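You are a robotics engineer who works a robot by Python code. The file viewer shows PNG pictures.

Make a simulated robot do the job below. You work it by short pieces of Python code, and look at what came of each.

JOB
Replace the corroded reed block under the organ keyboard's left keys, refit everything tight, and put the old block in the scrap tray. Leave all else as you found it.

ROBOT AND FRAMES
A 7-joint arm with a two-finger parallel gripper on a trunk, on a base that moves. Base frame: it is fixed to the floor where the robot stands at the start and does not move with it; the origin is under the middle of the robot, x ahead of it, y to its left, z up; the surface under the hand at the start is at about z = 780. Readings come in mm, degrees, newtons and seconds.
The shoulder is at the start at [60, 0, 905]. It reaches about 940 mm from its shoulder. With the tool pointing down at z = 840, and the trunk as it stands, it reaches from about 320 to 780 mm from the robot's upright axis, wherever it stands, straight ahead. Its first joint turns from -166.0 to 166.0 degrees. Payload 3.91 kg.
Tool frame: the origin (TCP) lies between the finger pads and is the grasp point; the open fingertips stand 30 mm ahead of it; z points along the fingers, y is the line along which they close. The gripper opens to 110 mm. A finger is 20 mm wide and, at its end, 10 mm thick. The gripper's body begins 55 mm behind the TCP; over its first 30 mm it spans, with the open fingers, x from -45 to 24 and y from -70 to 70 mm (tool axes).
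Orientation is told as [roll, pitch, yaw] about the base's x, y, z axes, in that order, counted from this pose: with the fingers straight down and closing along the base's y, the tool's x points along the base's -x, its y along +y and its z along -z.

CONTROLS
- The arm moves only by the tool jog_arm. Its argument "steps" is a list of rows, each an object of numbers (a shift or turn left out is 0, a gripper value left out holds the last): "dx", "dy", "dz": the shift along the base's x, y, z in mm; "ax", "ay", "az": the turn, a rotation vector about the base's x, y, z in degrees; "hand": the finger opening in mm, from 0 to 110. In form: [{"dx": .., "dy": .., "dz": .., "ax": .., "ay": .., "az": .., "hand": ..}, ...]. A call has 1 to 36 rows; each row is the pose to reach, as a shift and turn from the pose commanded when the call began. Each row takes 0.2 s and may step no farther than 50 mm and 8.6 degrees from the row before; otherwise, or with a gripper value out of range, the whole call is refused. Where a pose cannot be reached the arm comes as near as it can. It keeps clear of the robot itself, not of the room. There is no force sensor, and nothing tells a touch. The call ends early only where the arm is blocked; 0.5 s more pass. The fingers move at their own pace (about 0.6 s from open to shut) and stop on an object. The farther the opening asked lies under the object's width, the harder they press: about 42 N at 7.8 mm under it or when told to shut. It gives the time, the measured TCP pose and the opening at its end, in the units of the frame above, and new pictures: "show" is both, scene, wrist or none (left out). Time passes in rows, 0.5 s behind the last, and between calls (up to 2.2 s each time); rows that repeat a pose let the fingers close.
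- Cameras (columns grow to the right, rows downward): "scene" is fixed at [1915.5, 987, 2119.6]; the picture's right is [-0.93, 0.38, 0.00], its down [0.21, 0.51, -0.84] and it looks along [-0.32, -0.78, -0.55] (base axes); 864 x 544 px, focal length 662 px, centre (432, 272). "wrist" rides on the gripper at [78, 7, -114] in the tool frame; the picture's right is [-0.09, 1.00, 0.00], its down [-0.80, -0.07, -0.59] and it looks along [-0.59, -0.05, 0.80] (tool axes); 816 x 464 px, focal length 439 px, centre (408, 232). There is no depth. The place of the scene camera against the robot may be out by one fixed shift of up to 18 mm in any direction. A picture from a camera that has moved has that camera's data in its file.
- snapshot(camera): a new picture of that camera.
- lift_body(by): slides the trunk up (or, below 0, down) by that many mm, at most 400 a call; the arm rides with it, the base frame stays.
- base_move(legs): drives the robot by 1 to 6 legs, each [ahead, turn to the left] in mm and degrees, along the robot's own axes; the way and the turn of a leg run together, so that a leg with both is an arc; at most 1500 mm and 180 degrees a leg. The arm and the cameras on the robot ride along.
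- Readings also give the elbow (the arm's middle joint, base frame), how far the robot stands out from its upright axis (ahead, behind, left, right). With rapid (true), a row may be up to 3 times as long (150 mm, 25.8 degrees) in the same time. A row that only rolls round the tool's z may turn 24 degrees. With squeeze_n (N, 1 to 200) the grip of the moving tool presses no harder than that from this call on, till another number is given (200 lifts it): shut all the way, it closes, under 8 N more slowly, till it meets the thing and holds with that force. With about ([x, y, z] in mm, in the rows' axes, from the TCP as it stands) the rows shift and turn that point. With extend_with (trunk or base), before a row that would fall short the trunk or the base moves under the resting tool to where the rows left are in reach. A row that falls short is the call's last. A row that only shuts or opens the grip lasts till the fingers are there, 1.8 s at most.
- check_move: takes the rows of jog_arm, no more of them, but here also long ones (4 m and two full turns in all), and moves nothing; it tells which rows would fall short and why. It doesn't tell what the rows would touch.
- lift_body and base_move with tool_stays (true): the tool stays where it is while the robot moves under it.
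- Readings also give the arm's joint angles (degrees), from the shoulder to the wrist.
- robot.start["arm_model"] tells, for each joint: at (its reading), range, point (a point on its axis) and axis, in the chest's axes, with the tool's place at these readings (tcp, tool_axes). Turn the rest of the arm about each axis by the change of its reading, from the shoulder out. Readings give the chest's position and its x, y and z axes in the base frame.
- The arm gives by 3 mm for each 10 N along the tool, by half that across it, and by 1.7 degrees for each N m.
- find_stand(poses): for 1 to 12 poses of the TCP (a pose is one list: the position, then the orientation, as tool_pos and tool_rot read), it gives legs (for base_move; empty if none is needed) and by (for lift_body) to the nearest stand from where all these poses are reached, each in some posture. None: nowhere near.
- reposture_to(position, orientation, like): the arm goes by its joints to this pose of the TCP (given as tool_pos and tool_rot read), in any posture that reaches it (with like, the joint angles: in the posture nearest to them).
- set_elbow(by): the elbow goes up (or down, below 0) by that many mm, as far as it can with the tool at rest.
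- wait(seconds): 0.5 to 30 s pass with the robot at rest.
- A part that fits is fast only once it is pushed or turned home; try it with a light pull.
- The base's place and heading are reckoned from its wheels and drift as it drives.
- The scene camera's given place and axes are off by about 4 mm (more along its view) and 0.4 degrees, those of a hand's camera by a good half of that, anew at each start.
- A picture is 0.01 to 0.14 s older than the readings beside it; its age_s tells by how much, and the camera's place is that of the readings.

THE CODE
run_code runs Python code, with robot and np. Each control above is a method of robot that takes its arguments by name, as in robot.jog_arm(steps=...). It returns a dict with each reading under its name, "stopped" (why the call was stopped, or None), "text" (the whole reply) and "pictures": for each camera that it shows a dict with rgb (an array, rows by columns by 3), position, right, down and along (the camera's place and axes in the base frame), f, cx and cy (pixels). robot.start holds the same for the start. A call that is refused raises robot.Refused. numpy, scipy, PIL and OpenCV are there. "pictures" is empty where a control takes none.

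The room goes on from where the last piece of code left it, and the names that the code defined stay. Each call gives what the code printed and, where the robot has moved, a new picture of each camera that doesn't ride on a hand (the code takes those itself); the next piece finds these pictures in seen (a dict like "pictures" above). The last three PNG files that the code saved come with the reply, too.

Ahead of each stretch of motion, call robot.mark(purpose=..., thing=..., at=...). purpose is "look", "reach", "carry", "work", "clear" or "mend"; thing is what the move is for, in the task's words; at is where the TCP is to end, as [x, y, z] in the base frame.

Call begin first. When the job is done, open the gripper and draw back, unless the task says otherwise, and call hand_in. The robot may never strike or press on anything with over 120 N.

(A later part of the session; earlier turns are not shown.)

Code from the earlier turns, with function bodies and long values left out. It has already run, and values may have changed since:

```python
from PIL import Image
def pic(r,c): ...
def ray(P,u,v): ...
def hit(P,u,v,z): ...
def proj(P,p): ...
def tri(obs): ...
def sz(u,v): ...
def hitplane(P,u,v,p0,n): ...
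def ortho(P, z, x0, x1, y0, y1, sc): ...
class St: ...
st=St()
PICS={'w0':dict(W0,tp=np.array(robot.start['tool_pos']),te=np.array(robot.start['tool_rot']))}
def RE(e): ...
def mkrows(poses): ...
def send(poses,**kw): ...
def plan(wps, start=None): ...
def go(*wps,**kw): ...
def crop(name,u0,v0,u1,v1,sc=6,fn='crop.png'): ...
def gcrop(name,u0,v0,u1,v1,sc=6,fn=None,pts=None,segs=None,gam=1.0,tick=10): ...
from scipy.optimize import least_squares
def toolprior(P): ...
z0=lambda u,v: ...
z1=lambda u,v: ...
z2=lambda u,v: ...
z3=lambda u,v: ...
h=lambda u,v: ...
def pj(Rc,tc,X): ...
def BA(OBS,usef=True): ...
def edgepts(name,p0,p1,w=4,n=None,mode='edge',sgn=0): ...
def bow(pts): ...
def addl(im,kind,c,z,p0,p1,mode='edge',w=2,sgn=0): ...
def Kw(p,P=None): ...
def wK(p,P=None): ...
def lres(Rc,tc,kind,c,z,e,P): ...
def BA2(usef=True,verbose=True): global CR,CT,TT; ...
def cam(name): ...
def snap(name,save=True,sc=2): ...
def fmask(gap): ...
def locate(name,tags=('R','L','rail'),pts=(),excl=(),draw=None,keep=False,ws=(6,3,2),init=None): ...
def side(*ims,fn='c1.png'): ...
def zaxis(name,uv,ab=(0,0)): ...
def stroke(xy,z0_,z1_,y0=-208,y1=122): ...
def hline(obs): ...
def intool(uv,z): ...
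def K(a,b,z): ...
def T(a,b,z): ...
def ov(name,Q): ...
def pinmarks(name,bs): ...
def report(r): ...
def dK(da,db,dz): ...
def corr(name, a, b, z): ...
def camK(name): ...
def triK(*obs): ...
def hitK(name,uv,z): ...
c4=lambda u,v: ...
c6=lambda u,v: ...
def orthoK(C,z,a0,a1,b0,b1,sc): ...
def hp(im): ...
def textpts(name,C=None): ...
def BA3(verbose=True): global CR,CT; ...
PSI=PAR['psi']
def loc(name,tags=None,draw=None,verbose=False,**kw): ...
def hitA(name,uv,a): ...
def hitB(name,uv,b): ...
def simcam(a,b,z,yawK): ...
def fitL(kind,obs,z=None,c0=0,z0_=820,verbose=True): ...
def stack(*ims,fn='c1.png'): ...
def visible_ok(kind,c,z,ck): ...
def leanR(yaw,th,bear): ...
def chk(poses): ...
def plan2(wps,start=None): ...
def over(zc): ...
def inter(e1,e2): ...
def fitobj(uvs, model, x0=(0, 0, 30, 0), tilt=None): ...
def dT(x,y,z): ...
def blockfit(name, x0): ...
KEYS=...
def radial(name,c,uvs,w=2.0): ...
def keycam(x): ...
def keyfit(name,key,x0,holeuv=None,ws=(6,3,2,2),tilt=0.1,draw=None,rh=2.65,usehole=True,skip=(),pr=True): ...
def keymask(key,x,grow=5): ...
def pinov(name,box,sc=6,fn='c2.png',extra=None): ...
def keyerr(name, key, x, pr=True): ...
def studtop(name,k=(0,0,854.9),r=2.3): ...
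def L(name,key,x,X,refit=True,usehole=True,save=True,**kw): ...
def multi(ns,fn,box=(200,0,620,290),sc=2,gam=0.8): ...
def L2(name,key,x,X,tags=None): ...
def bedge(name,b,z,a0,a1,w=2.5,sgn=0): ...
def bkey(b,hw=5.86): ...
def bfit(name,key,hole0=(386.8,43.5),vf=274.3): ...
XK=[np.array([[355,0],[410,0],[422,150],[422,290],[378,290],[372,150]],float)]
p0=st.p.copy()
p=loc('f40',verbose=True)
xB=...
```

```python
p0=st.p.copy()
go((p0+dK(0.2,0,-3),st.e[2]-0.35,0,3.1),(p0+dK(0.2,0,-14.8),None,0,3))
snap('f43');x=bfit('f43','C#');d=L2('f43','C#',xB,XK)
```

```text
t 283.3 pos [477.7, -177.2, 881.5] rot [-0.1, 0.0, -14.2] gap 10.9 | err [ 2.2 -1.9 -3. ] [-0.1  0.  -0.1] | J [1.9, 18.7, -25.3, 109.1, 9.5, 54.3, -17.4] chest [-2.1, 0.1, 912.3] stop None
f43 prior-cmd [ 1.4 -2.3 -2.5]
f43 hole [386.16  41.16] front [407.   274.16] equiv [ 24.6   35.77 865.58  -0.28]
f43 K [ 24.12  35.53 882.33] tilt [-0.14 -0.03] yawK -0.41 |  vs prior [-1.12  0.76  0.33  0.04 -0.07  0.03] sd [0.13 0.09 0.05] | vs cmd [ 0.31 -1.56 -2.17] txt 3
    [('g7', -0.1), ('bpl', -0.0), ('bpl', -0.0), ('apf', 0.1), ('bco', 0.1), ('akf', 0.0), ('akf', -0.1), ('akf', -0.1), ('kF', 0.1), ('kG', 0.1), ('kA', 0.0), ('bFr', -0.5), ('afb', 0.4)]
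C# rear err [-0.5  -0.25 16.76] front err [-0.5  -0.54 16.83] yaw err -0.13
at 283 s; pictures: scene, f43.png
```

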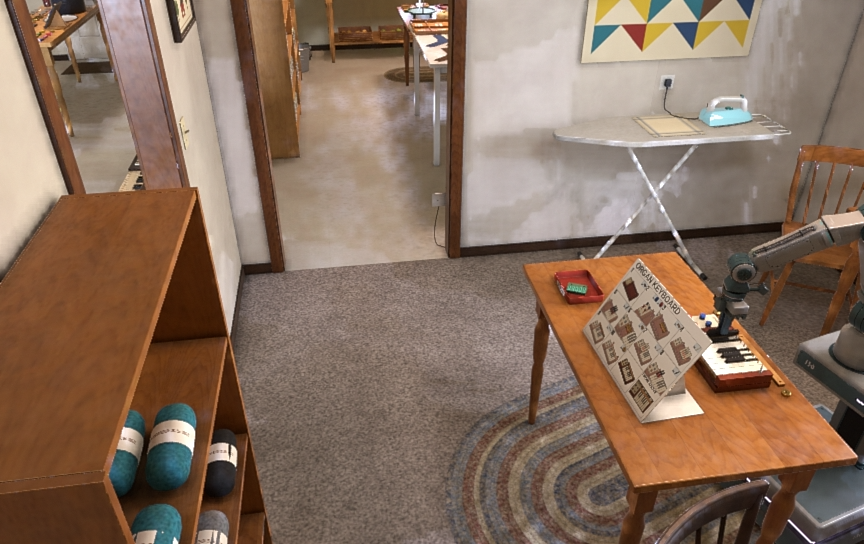

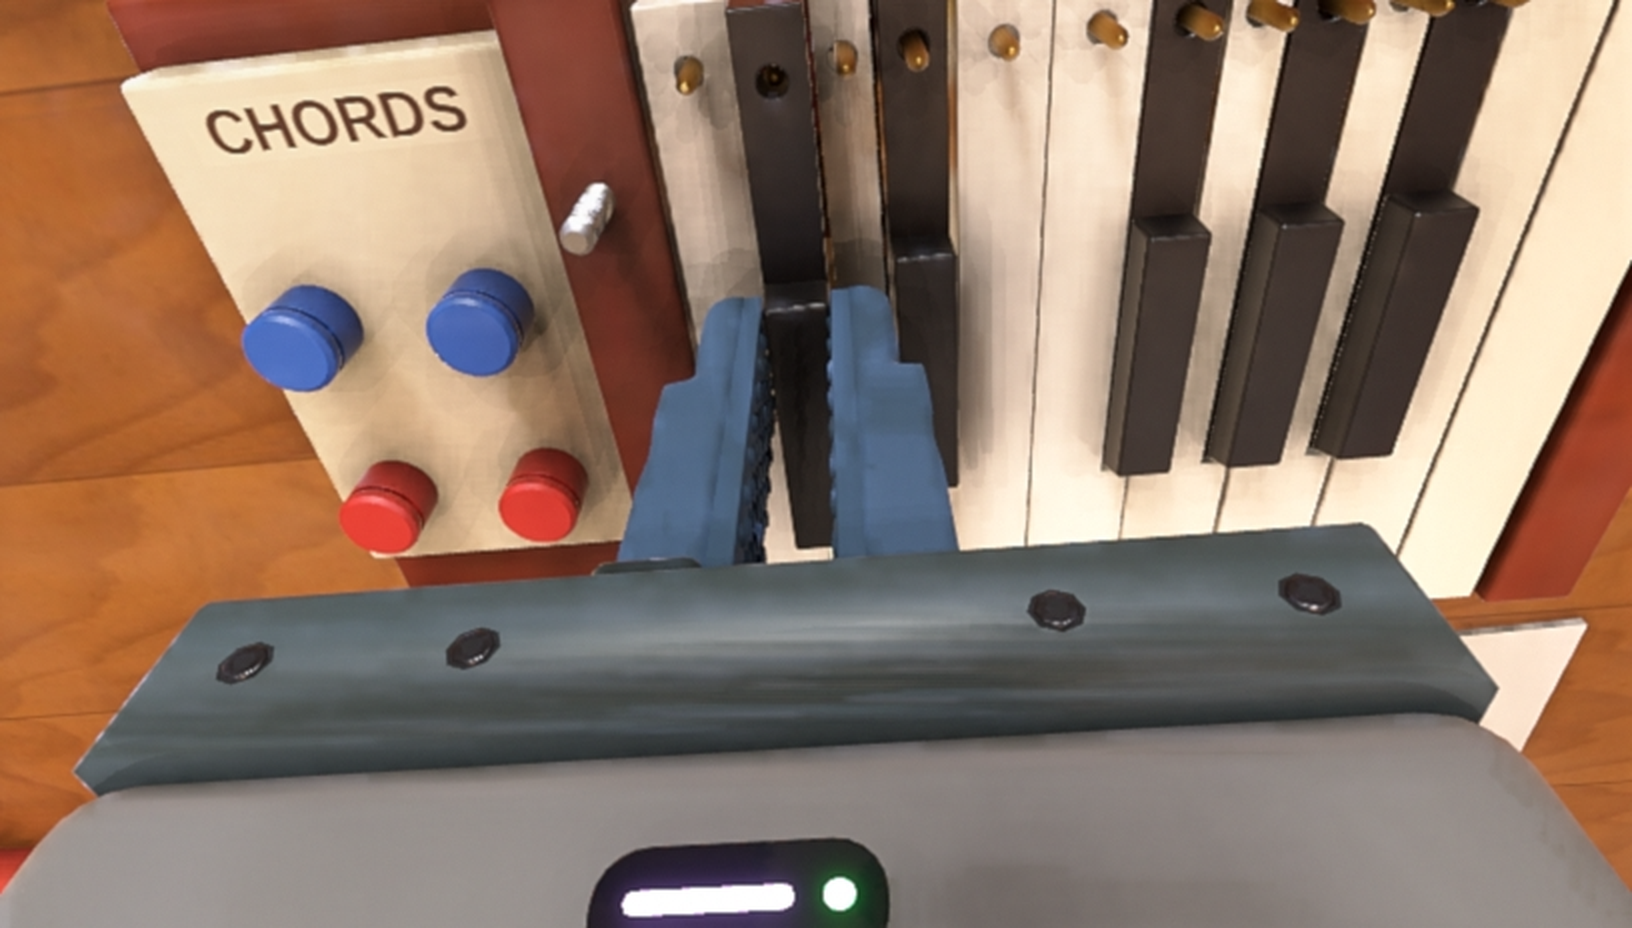

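```python
p0=st.p.copy()
go((p0+dK(0.2,-0.2,-8),None,0,2.7))
snap('f44',save=False);x=bfit('f44','C#');d=L2('f44','C#',xB,XK)
if d[0,2]<10.5 and abs(x[2]-xB[2])<0.7:
    robot.mark(purpose='work',thing='black key C#',at=Kw([24.5,35.6,865.3]).tolist())
    go((st.p+dK(0,0,-d[0,2]-2),None,0,3))
    snap('f45');x=bfit('f45','C#');d=L2('f45','C#',xB,XK)
for n in ['a6','a7','a8','a9','a10','a11','a12']:
    P=PICS[n]; print(n,'cmdK',wK(P['cp']).round(1),'ce',P['ce'].round(2),'readK',wK(P['tp']).round(1),'vis',wK(TT[n][0]).round(1) if n in TT else None,P['gap'])
multi(['a8','a10','a11','a12'],'c1.png',box=(100,0,716,300),sc=1)
Image.open('c1.png').resize((1848,900),Image.LANCZOS).save('c1.png')
```

```text
t 284.4 pos [474.9, -176.7, 872.6] rot [-0.1, 0.0, -14.2] gap 10.9 | err [-0.7 -1.1 -3.9] [-0.1  0.  -0.1] | J [2.1, 19.4, -25.1, 109.6, 10.0, 53.1, -17.8] chest [-2.2, 0.1, 912.3] stop None
f44 prior-cmd [ 0.6 -1.6 -2.8]
f44 hole [386.1   41.28] front [407.   274.18] equiv [ 24.58  35.84 865.59  -0.47]
f44 K [ 24.21  35.3  874.49] tilt [-0.12 -0.06] yawK -0.43 |  vs prior [-0.36  0.02  0.79  0.   -0.07  0.03] sd [0.12 0.09 0.05] | vs cmd [ 0.2  -1.57 -2.01] txt 3
    [('g7', -0.1), ('bpl', -0.0), ('bpl', -0.0), ('bco', 0.1), ('akf', 0.0), ('akf', -0.1), ('akf', -0.0), ('kF', 0.1), ('kG', 0.1), ('kA', 0.0), ('bFr', -0.4), ('afb', 0.9)]
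C# rear err [-0.39 -0.45  8.9 ] front err [-0.39 -0.79  9.04] yaw err -0.15
t 285.3 pos [479.2, -176.8, 866.6] rot [0.0, 0.0, -14.2] gap 10.4 | err [ 3.6 -1.2  1. ] [ 0.   0.  -0.1] | J [2.5, 20.3, -24.8, 109.9, 10.5, 52.0, -18.3] chest [-2.4, 0.3, 912.4] stop None
f45 prior-cmd [ 2.6 -1.   0.5]
f45 hole [385.58  44.75] front [407.   274.18] equiv [ 23.17  35.94 867.18  -0.37]
f45 K [ 25.34  35.44 865.73] tilt [-0.12 -0.05] yawK -0.37 |  vs prior [-1.24 -0.69 -0.41 -0.05 -0.07  0.05] sd [0.1  0.08 0.05] | vs cmd [ 1.33 -1.7   0.13] txt 3
    [('g7', -0.0), ('bpl', -0.0), ('bpl', 0.0), ('bco', 0.1), ('akf', -0.0), ('kF', 0.1), ('kG', 0.1), ('kA', -0.0), ('bFr', -0.4), ('afb', -0.1)]
C# rear err [ 0.73 -0.36  0.14] front err [ 0.73 -0.55  0.25] yaw err -0.08
a6 cmdK [ -1.2   3.7 886.6] ce [ 0.    0.   76.27] readK [  2.7  -1.  886.2] vis [  2.9  -1.1 885.6] 31.7
a7 cmdK [ -4.1   7.2 868.5] ce [ 0.    0.   76.27] readK [ -2.3   3.3 866.8] vis [ -2.2   3.6 866.1] 29.7
a8 cmdK [ -2.    7.2 868.9] ce [ 0.    0.   76.27] readK [ -1.9   3.8 866.7] vis [ -0.2   3.  866.4] 19.2
a9 cmdK [ -2.    7.2 876.9] ce [ 0.    0.   76.27] readK [ -0.7   4.9 873.9] vis [ -0.3   2.6 874.9] 19.2
a10 cmdK [ -2.    7.2 900.9] ce [ 0.    0.   76.27] readK [ -2.5   6.8 899.5] vis [ -2.5   5.7 899.7] 19.2
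a11 cmdK [-77.2   5.6 815.6] ce [ 0.    0.   76.27] readK [-74.3   0.6 810.8] vis [-74.4   0.9 810. ] 19.2
a12 cmdK [-71.2   8.6 896.6] ce [ 0.    0.   61.27] readK [-68.7   8.1 894.3] vis None 30.1
at 285 s; pictures: scene, f45.png, c1.png
```

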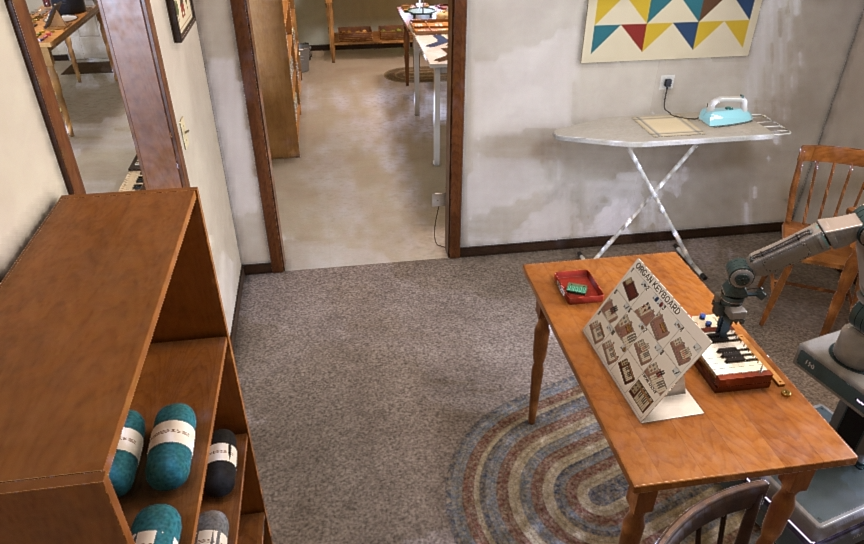

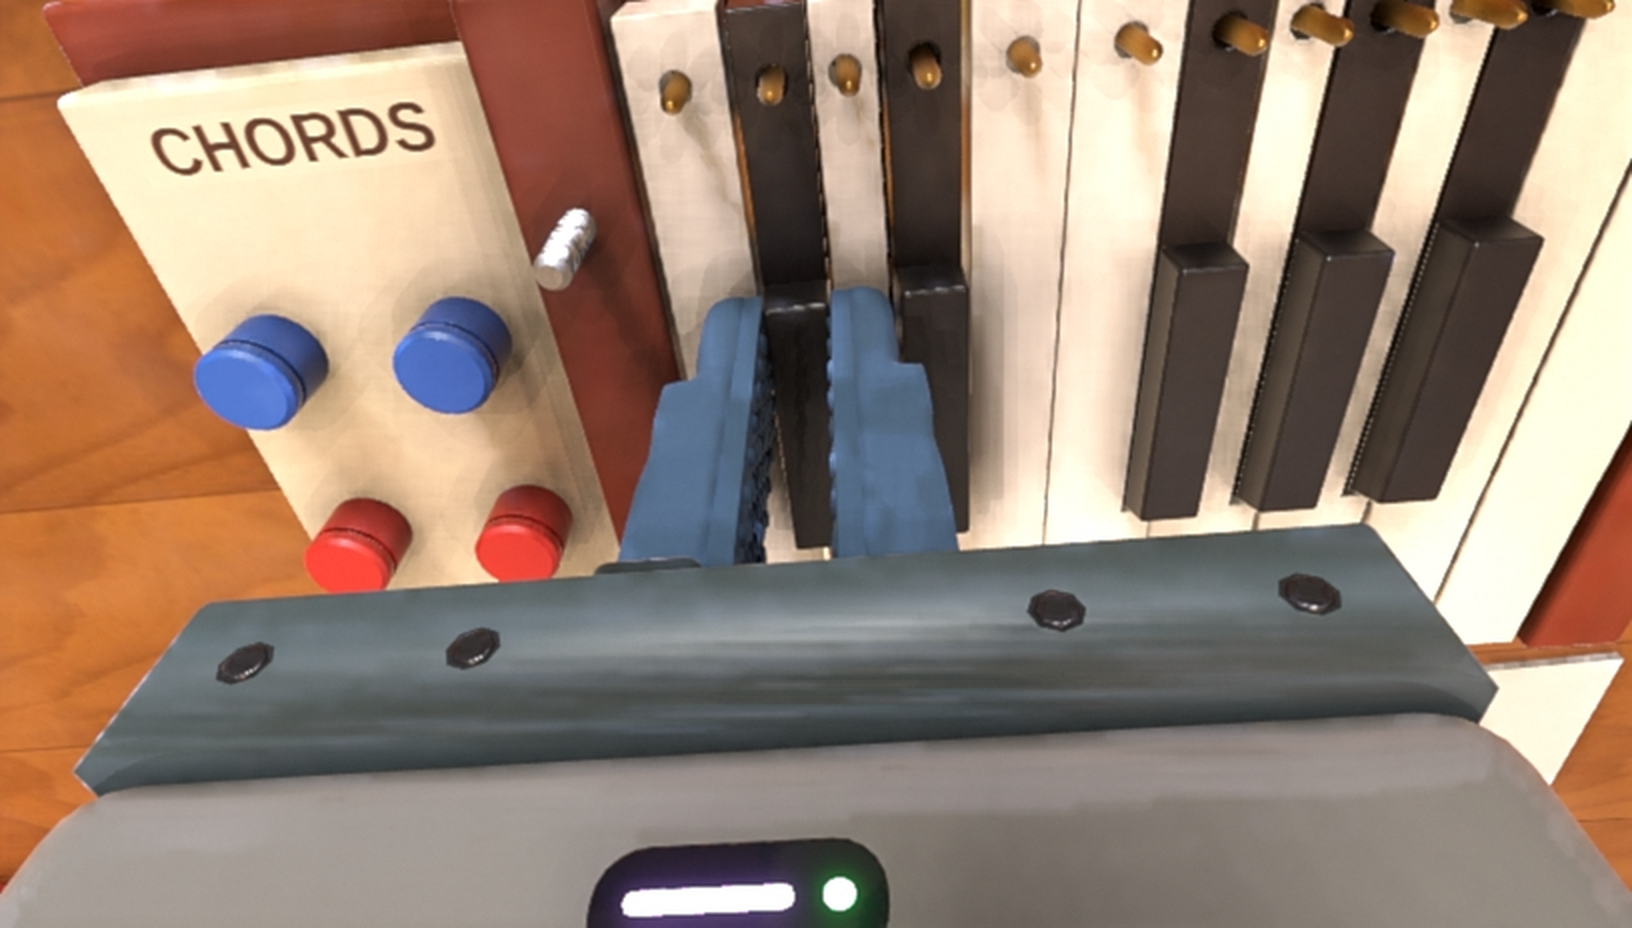

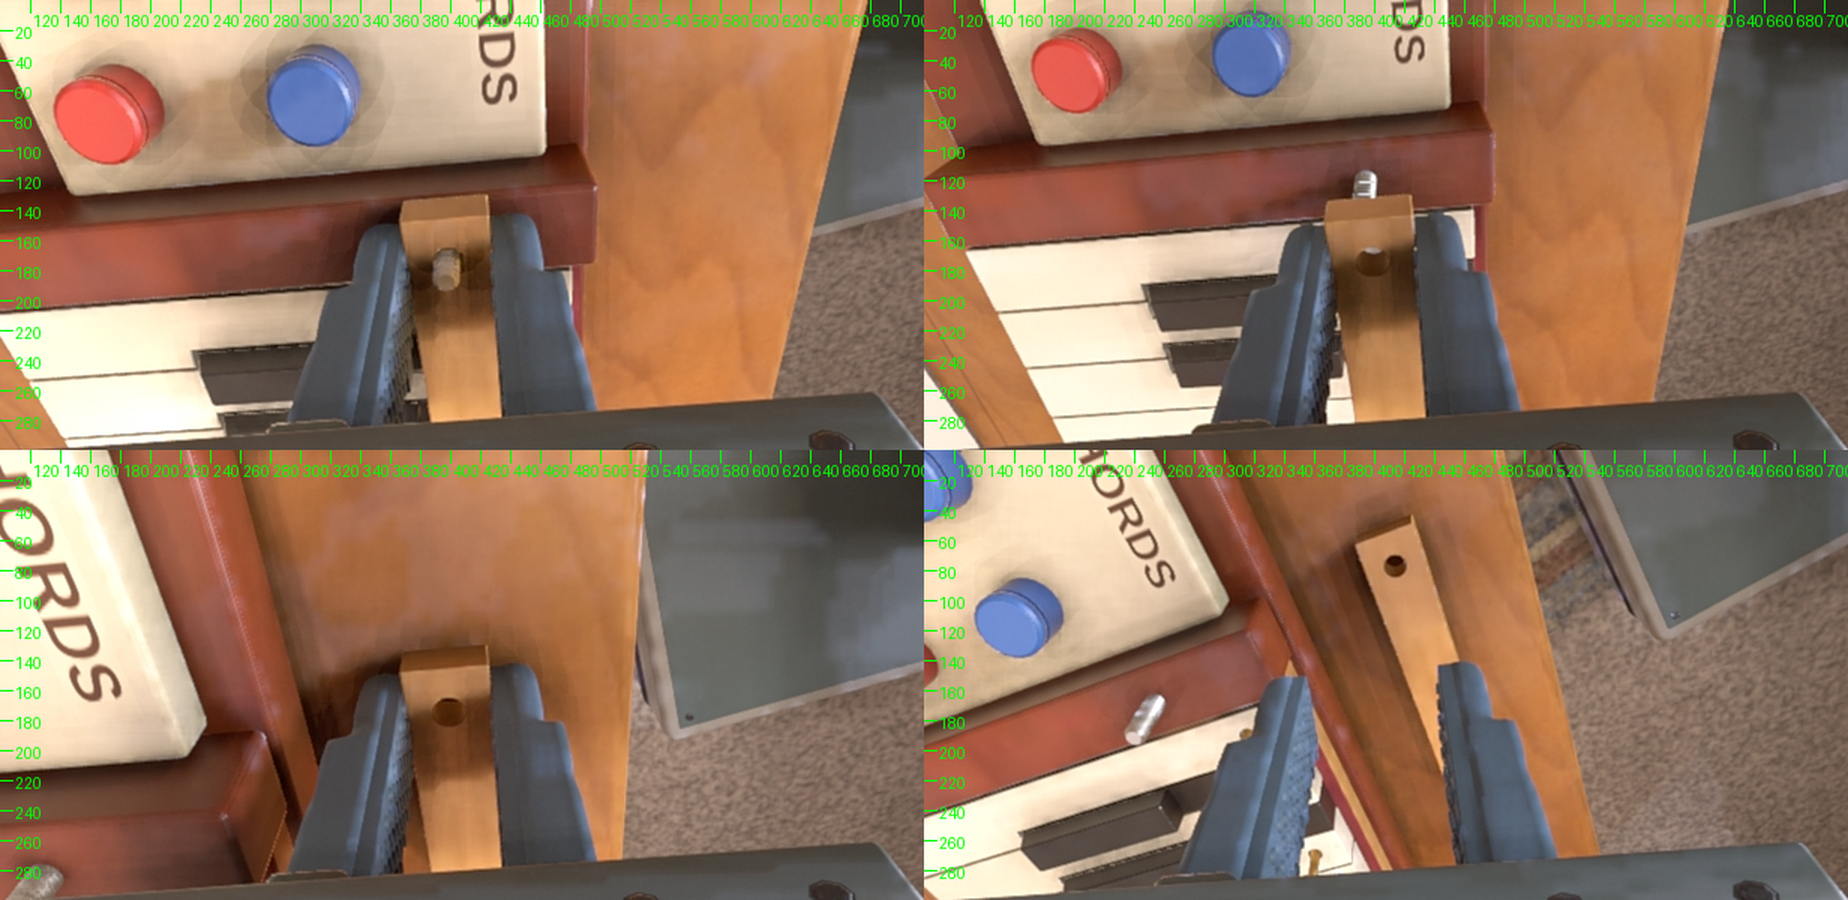

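```python
robot.mark(purpose='clear',thing='black key C#',at=Kw([20,33,898]).tolist())
p0=st.p.copy()
ps=plan([(p0+dK(-0.5,0,1.8),None,14.5,3),(None,None,14.5),(p0+dK(-0.5,-0.3,14),None,14.5,7),(K(20,33,898),PSI,24,22)])
send(ps)
snap('g0')
robot.mark(purpose='reach',thing='key rail',at=Kw([-74.3,2,810.5]).tolist())
go((K(-58,15,905),PSI+30,30,25))
snap('g1');loc('g1',verbose=True,draw='c1.png')
```

```text
t 286.9 pos [473.2, -177.2, 897.9] rot [0.0, 0.0, -13.8] gap 23.4 | err [ 2.7 -0.8 -2.4] [ 0.  0. -0.] | J [1.9, 16.9, -25.4, 108.5, 8.4, 56.4, -17.3] chest [-2.1, -0.1, 912.3] stop None
g0 prior-cmd [ 2.8 -1.8 -1.9]
t 289.0 pos [391.9, -176.6, 905.2] rot [-0.2, 0.1, 16.3] gap 29.5 | err [ 1.5 -1.3 -2.1] [-0.2  0.   0.1] | J [6.2, 6.3, -23.5, 120.7, 3.1, 53.6, -47.7] chest [-1.1, 3.3, 912.0] stop None
g1 prior-cmd [ 1.9 -1.8 -2.2]
g1 K [-56.96  15.26 904.59] tilt [-0.15  0.07] yawK 29.98 |  vs prior [-0.15 -0.24 -0.49 -0.01  0.02 -0.02] sd [0.37 0.33 0.66] | vs cmd [ 1.77 -2.   -2.71] txt 3
    [('bpl', 0.0), ('bpl', -0.0), ('apf', 0.3), ('afb', 0.1)]
at 289 s; pictures: scene, g0.png, g1.png, c1.png
```

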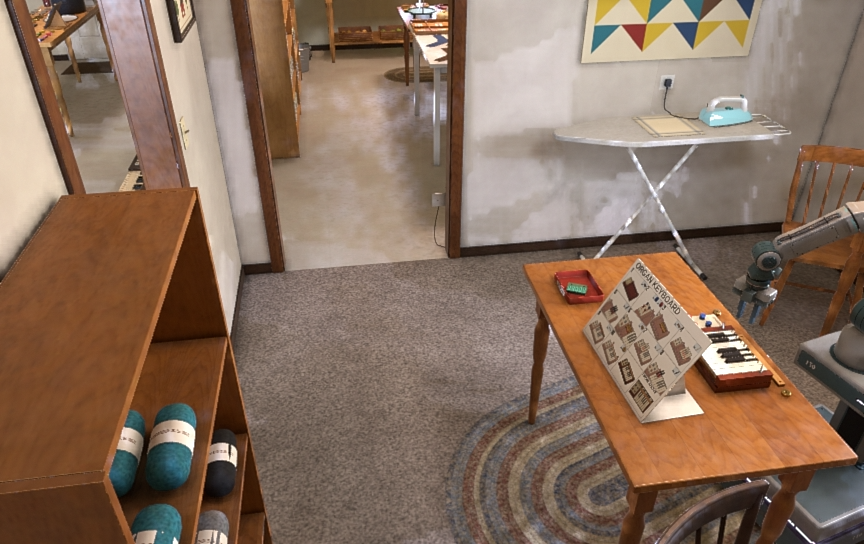

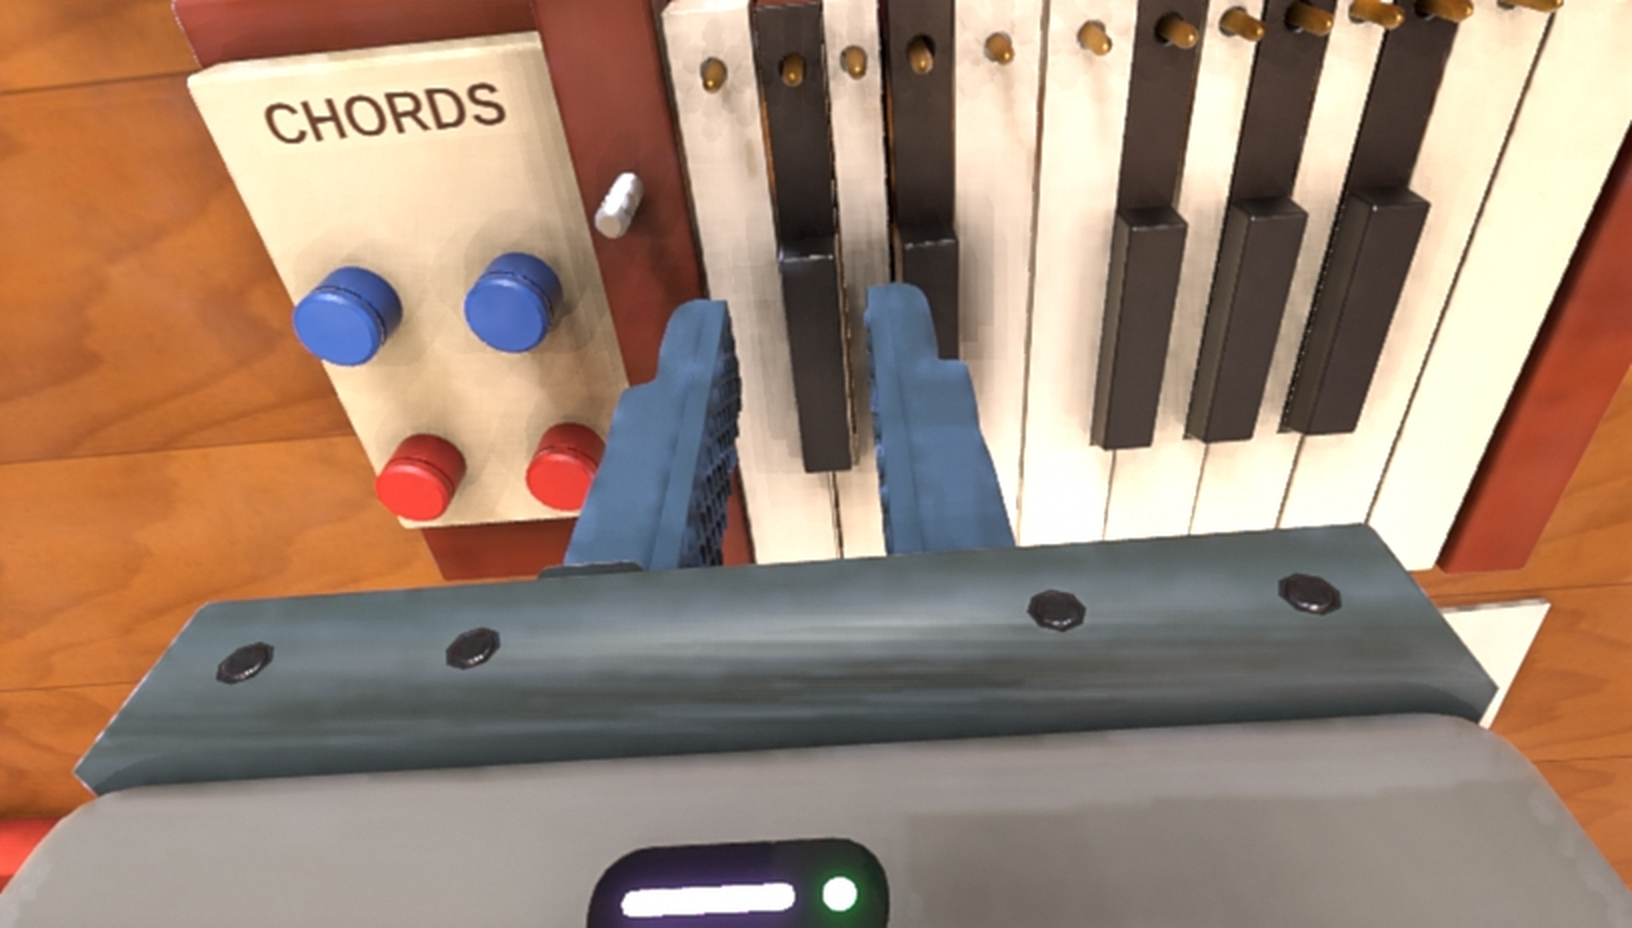

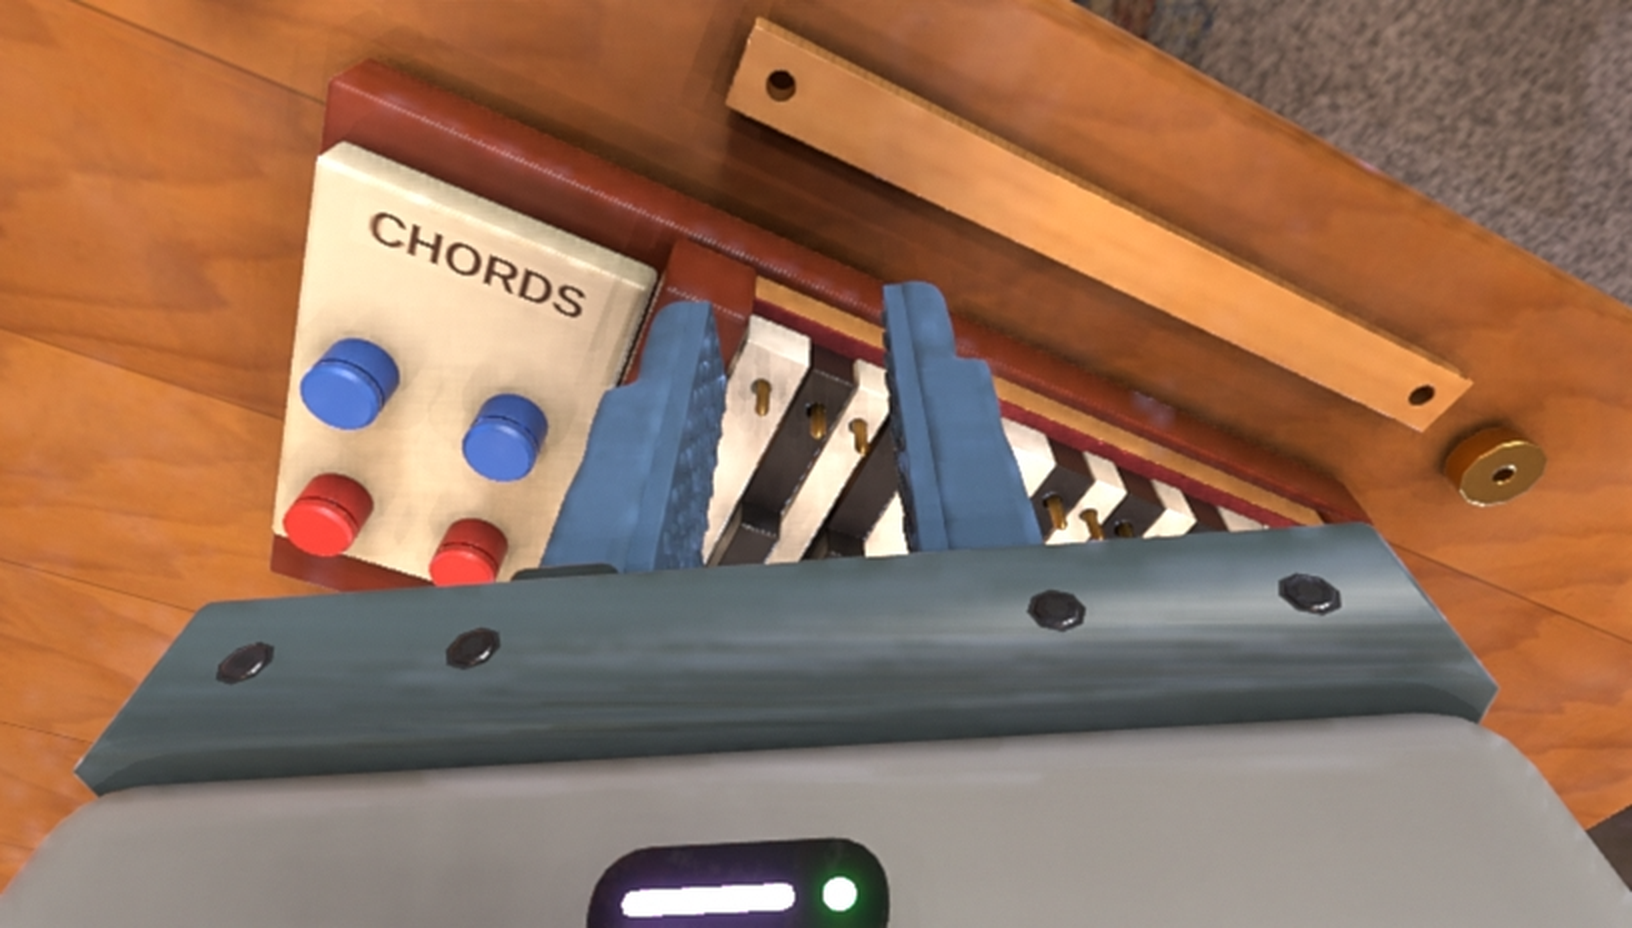

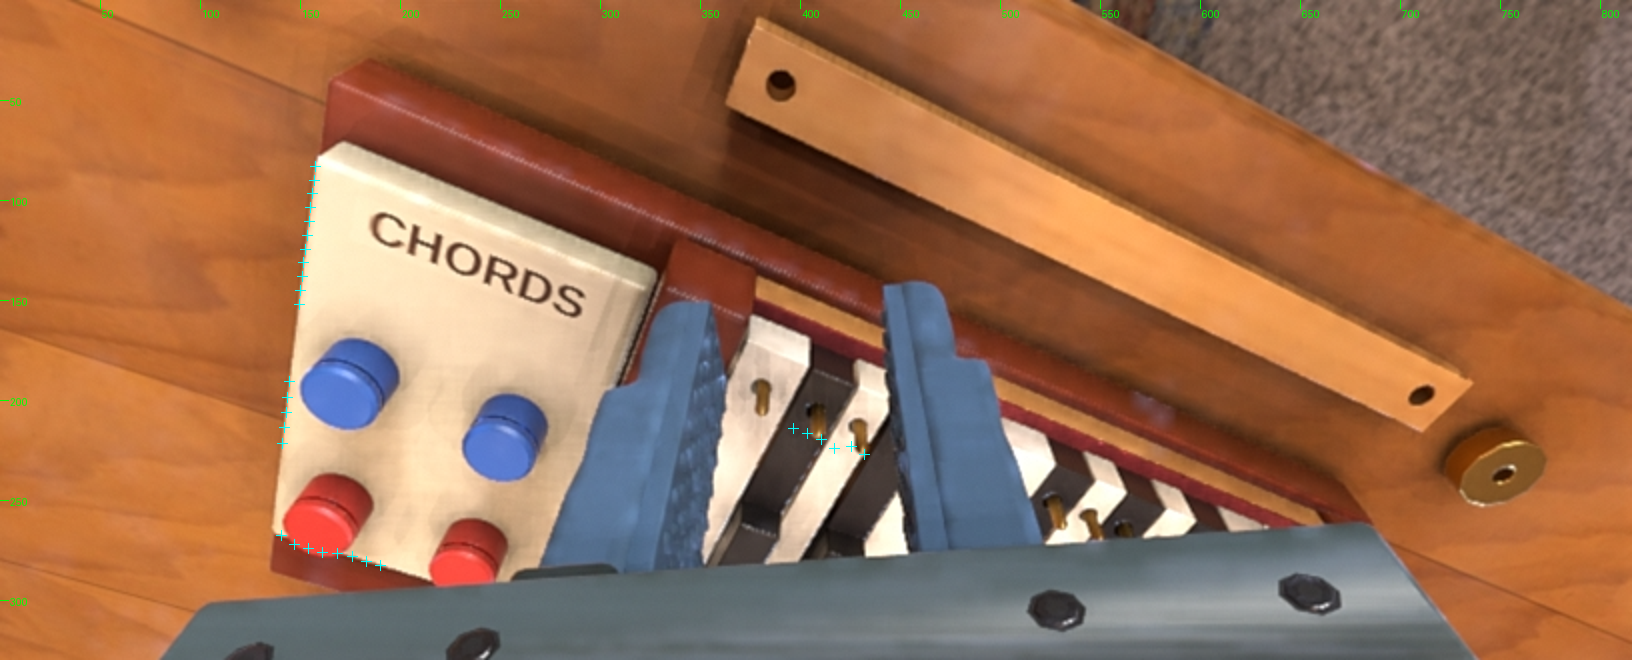

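```python
TAGS=['R']
loc('g1',verbose=True)
def holec(name,uv0,z,r=3.7):
    p,R=TT[name];Rc,tc=R@CR,p+R@CT;k=hitK(name,uv0,z).astype(float)
    th=np.linspace(0,2*np.pi,24,endpoint=False)
    for w in(3,2,1.5):
        c=pj(Rc,tc,Kw(k))[0];ring=pj(Rc,tc,Kw(k+np.c_[r*np.cos(th),r*np.sin(th),0*th]))
        q=radial(name,c,ring,w=w);Q=np.array([hit(camK(name),*u,z) for u in q])
        s=least_squares(lambda u:np.linalg.norm(Q[:,:2]-u[:2],axis=1)-u[2],[*k[:2],r],loss='cauchy',f_scale=0.15);k[:2]=s.x[:2]
    return k.round(2),round(s.x[2],2)
for z in(790.5,791.5):
    h1=holec('g1',h(781,85),z);h2=holec('g1',h(1421,395),z);v=h2[0]-h1[0]
    print(z,h1,h2,np.linalg.norm(v).round(2),np.degrees(np.arctan2(v[1],v[0])).round(2))
def aedge(name,a,z,b0,b1,w=2.5,sgn=0,a1=None):
    p,R=TT[name];Rc,tc=R@CR,p+R@CT;uv=pj(Rc,tc,Kw([[a,b0,z],[a if a1 is None else a1,b1,z]]))
    e=edgepts(name,uv[0],uv[1],w=w,sgn=sgn);Q=np.array([hit(camK(name),*q,z) for q in e]);c=np.polyfit(Q[:,1],Q[:,0],1)
    return np.polyval(c,[b0,b1]).round(2),round(90-np.degrees(c[0]),2),np.std(Q[:,0]-np.polyval(c,Q[:,1])).round(2)
print(aedge('g1',h1[0][0]+10,791,0,210,a1=h2[0][0]+10))
print('nut R',hitK('g1',h(1504,474),792.3))
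print(aedge('g0',13,842.8,30,40))
gcrop('g1',350,0,800,260,3,'c1.png')
```

```text
g1 K [-56.89  15.24 904.6 ] tilt [-0.13  0.06] yawK 29.96 |  vs prior [-0.08 -0.28 -0.47  0.01  0.02 -0.03] sd [0.41 0.34 0.67] | vs cmd [ 1.84 -2.04 -2.7 ] txt 3
    [('bpl', 0.0), ('bpl', -0.0), ('apf', 0.3)]
790.5 (array([-76.97,  -0.78, 790.5 ]), np.float64(3.63)) (array([-77.08, 212.45, 790.5 ]), np.float64(3.54)) 213.23 90.03
791.5 (array([-77.21,  -0.83, 791.5 ]), np.float64(3.62)) (array([-77.33, 211.43, 791.5 ]), np.float64(3.54)) 212.26 90.03
(array([-67.24, -67.33]), np.float64(90.02), np.float64(0.05))
nut R [-66.75 258.26 792.3 ]
Traceback (most recent call last):
  File "code129", line 20, in <module>
    print(aedge('g0',13,842.8,30,40))
          ~~~~~^^^^^^^^^^^^^^^^^^^^^
  File "code129", line 15, in aedge
    p,R=TT[name];Rc,tc=R@CR,p+R@CT;uv=pj(Rc,tc,Kw([[a,b0,z],[a if a1 is None else a1,b1,z]]))
        ~~^^^^^^
KeyError: 'g0'
at 289 s; pictures: none, as the robot has not moved
```

```python
go((K(-76.5,3.5,850),PSI+90,32,12),(K(-77.3,3,836),None,32,14),(K(-77.3,3,828),None,32,4))
snap('g2');loc('g2',verbose=True,draw='c1.png')
print(holec('g2',pj(TT['g2'][1]@CR,TT['g2'][0]+TT['g2'][1]@CT,Kw([-77.1,-0.8,791]))[0],791))
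print(aedge('g2',-67.1,791,-8,70),aedge('g2',-87.1,791,-8,70))
```

```text
t 292.6 pos [372.1, -182.1, 826.8] rot [-0.2, 0.1, 76.1] gap 31.6 | err [ 3.3  0.2 -3.5] [-0.1 -0.2 -0.1] | J [14.3, 11.5, -17.7, 129.5, 5.4, 39.5, -111.9] chest [0.3, 1.5, 912.7] stop None
g2 prior-cmd [ 3.5 -0.7 -3.5]
Traceback (most recent call last):
  File "code130", line 2, in <module>
    snap('g2');loc('g2',verbose=True,draw='c1.png')
               ~~~^^^^^^^^^^^^^^^^^^^^^^^^^^^^^^^^^
  File "code41", line 12, in loc
    p,R=locate(name,tags=tags,pts=extra+tp,draw=draw,**kw)
        ~~~~~~^^^^^^^^^^^^^^^^^^^^^^^^^^^^^^^^^^^^^^^^^^^^
  File "code13", line 63, in locate
    if draw: gcrop(name,0,0,816,330,2,draw,pts=np.vstack([l[4] for l in L]),tick=50)
                                               ~~~~~~~~~^^^^^^^^^^^^^^^^^^^
ValueError: need at least one array to concatenate
at 293 s; pictures: scene, g2.png
```

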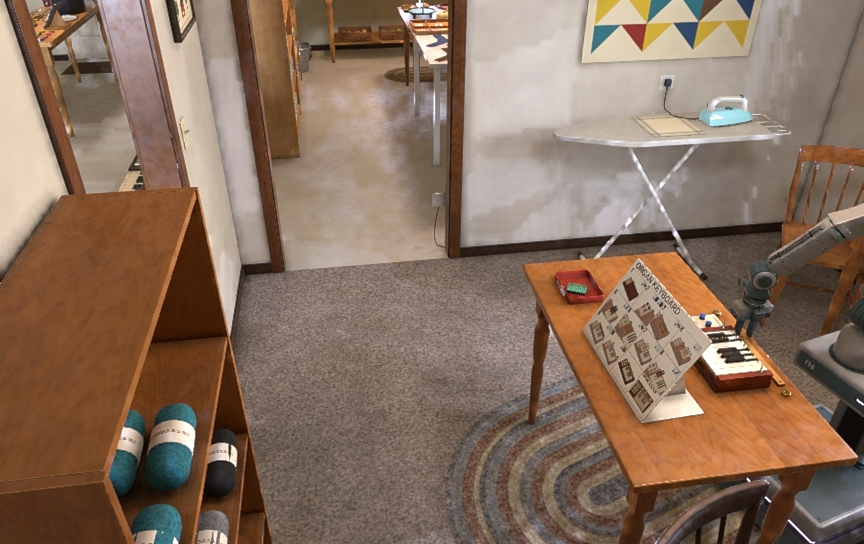

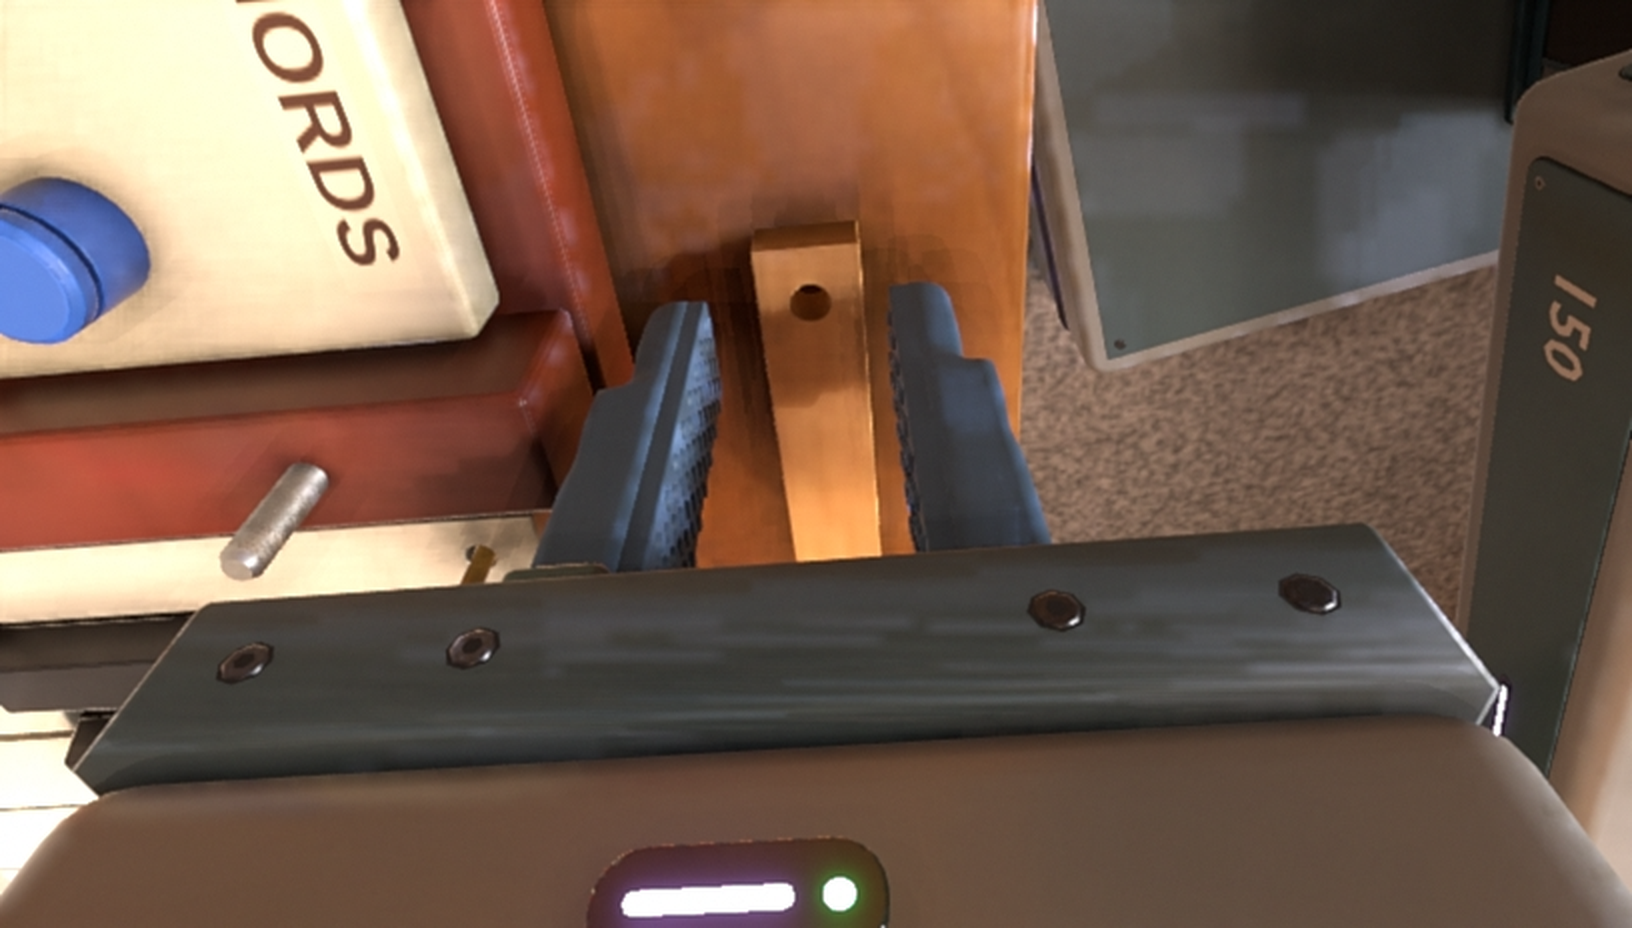

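```python
KEYS['rail']=dict(z=846.5,hole=(0,0),segs=[((10,-8),(10,90)),((-10,-8),(-10,90)),((-8,-10),(8,-10))])
loc('g2',verbose=True)
x=keyfit('g2','rail',[2.5,4,882.5,90],holeuv=h(810,302),rh=3.7,ws=(4,2,1.5),draw='c1.png')
for n in['a8','a10','a11']: keyfit(n,'rail',[0,3.5,866.4,90],rh=3.7,ws=(3,2,1.5),usehole=n!='a8')
print(holec('g2',h(810,302),791));print(aedge('g2',-67.1,791,-8,70),aedge('g2',-87.1,791,-8,70))
```

```text
g2 K [-74.6    3.84 826.61] tilt [-0.17  0.11] yawK 89.83 |  vs prior [ 0.   -1.09 -0.18  0.    0.   -0.01] sd [0.85 0.29 1.24] | vs cmd [ 3.52 -1.83 -3.69] txt 1
    []
g2 rail equiv [  2.22   4.52 882.65  89.69  -0.     0.  ] [(0, -0.2), (1, 0.0), (2, 1.8), ('r', 3.79, 0.11)]
a8 rail equiv [  0.1    4.83 866.4   90.11   0.     0.  ] [(0, 0.1), (2, -0.0)]
a10 rail equiv [  1.16  10.24 854.65  88.46  -0.     0.  ] [(0, -0.1), (2, 0.2), ('r', 3.54, 0.22)]
a11 rail equiv [  1.23  10.57 853.97  88.42  -0.     0.  ] [(0, -0.0), (2, 0.2), ('r', 3.53, 0.09)]
(array([-76.7 ,  -0.99, 791.  ]), np.float64(3.79))
(array([-66.68, -67.24]), np.float64(90.41), np.float64(0.16)) (array([-86.8 , -86.51]), np.float64(89.79), np.float64(0.16))
at 293 s; pictures: c1.png
```

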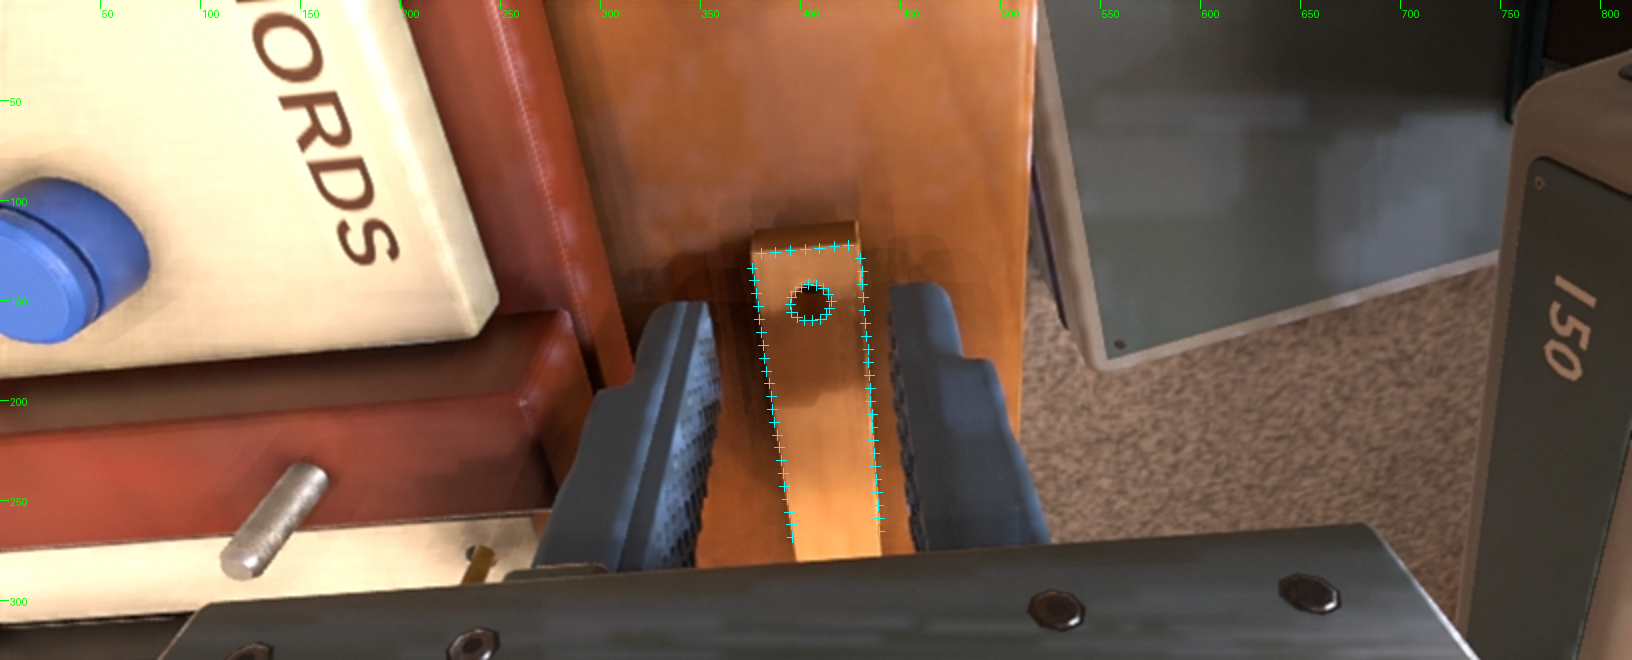

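```python
go((st.p+dK(-2.0,-0.4,-14.6),st.e[2]+0.1,28,4))
snap('g3');loc('g3',verbose=True)
x=keyfit('g3','rail',[0,4,868,90],rh=3.7,ws=(4,2,1.5),draw='c1.png')
print(holec('g3',h(798,345),791))
```

```text
t 293.8 pos [369.2, -183.3, 814.1] rot [-0.2, 0.1, 76.1] gap 27.6 | err [ 2.4 -1.1 -1.6] [-0.1 -0.2 -0.2] | J [14.8, 12.8, -17.4, 130.7, 6.3, 37.1, -112.9] chest [0.3, 1.6, 912.7] stop None
g3 prior-cmd [ 2.4 -0.7 -1.6]
g3 K [-78.05   3.31 814.04] tilt [-0.21  0.13] yawK 89.89 |  vs prior [-0.31 -0.9  -0.08  0.01 -0.   -0.02] sd [0.65 0.18 0.85] | vs cmd [ 2.08 -1.61 -1.66] txt 2
    []
g3 rail equiv [ -0.66   5.2  868.13  89.36  -0.     0.  ] [(0, -0.1), (1, 0.1), (2, 1.7), ('r', 3.74, 0.17)]
(array([-77.13,  -1.1 , 791.  ]), np.float64(3.8))
at 294 s; pictures: scene, g3.png, c1.png
```

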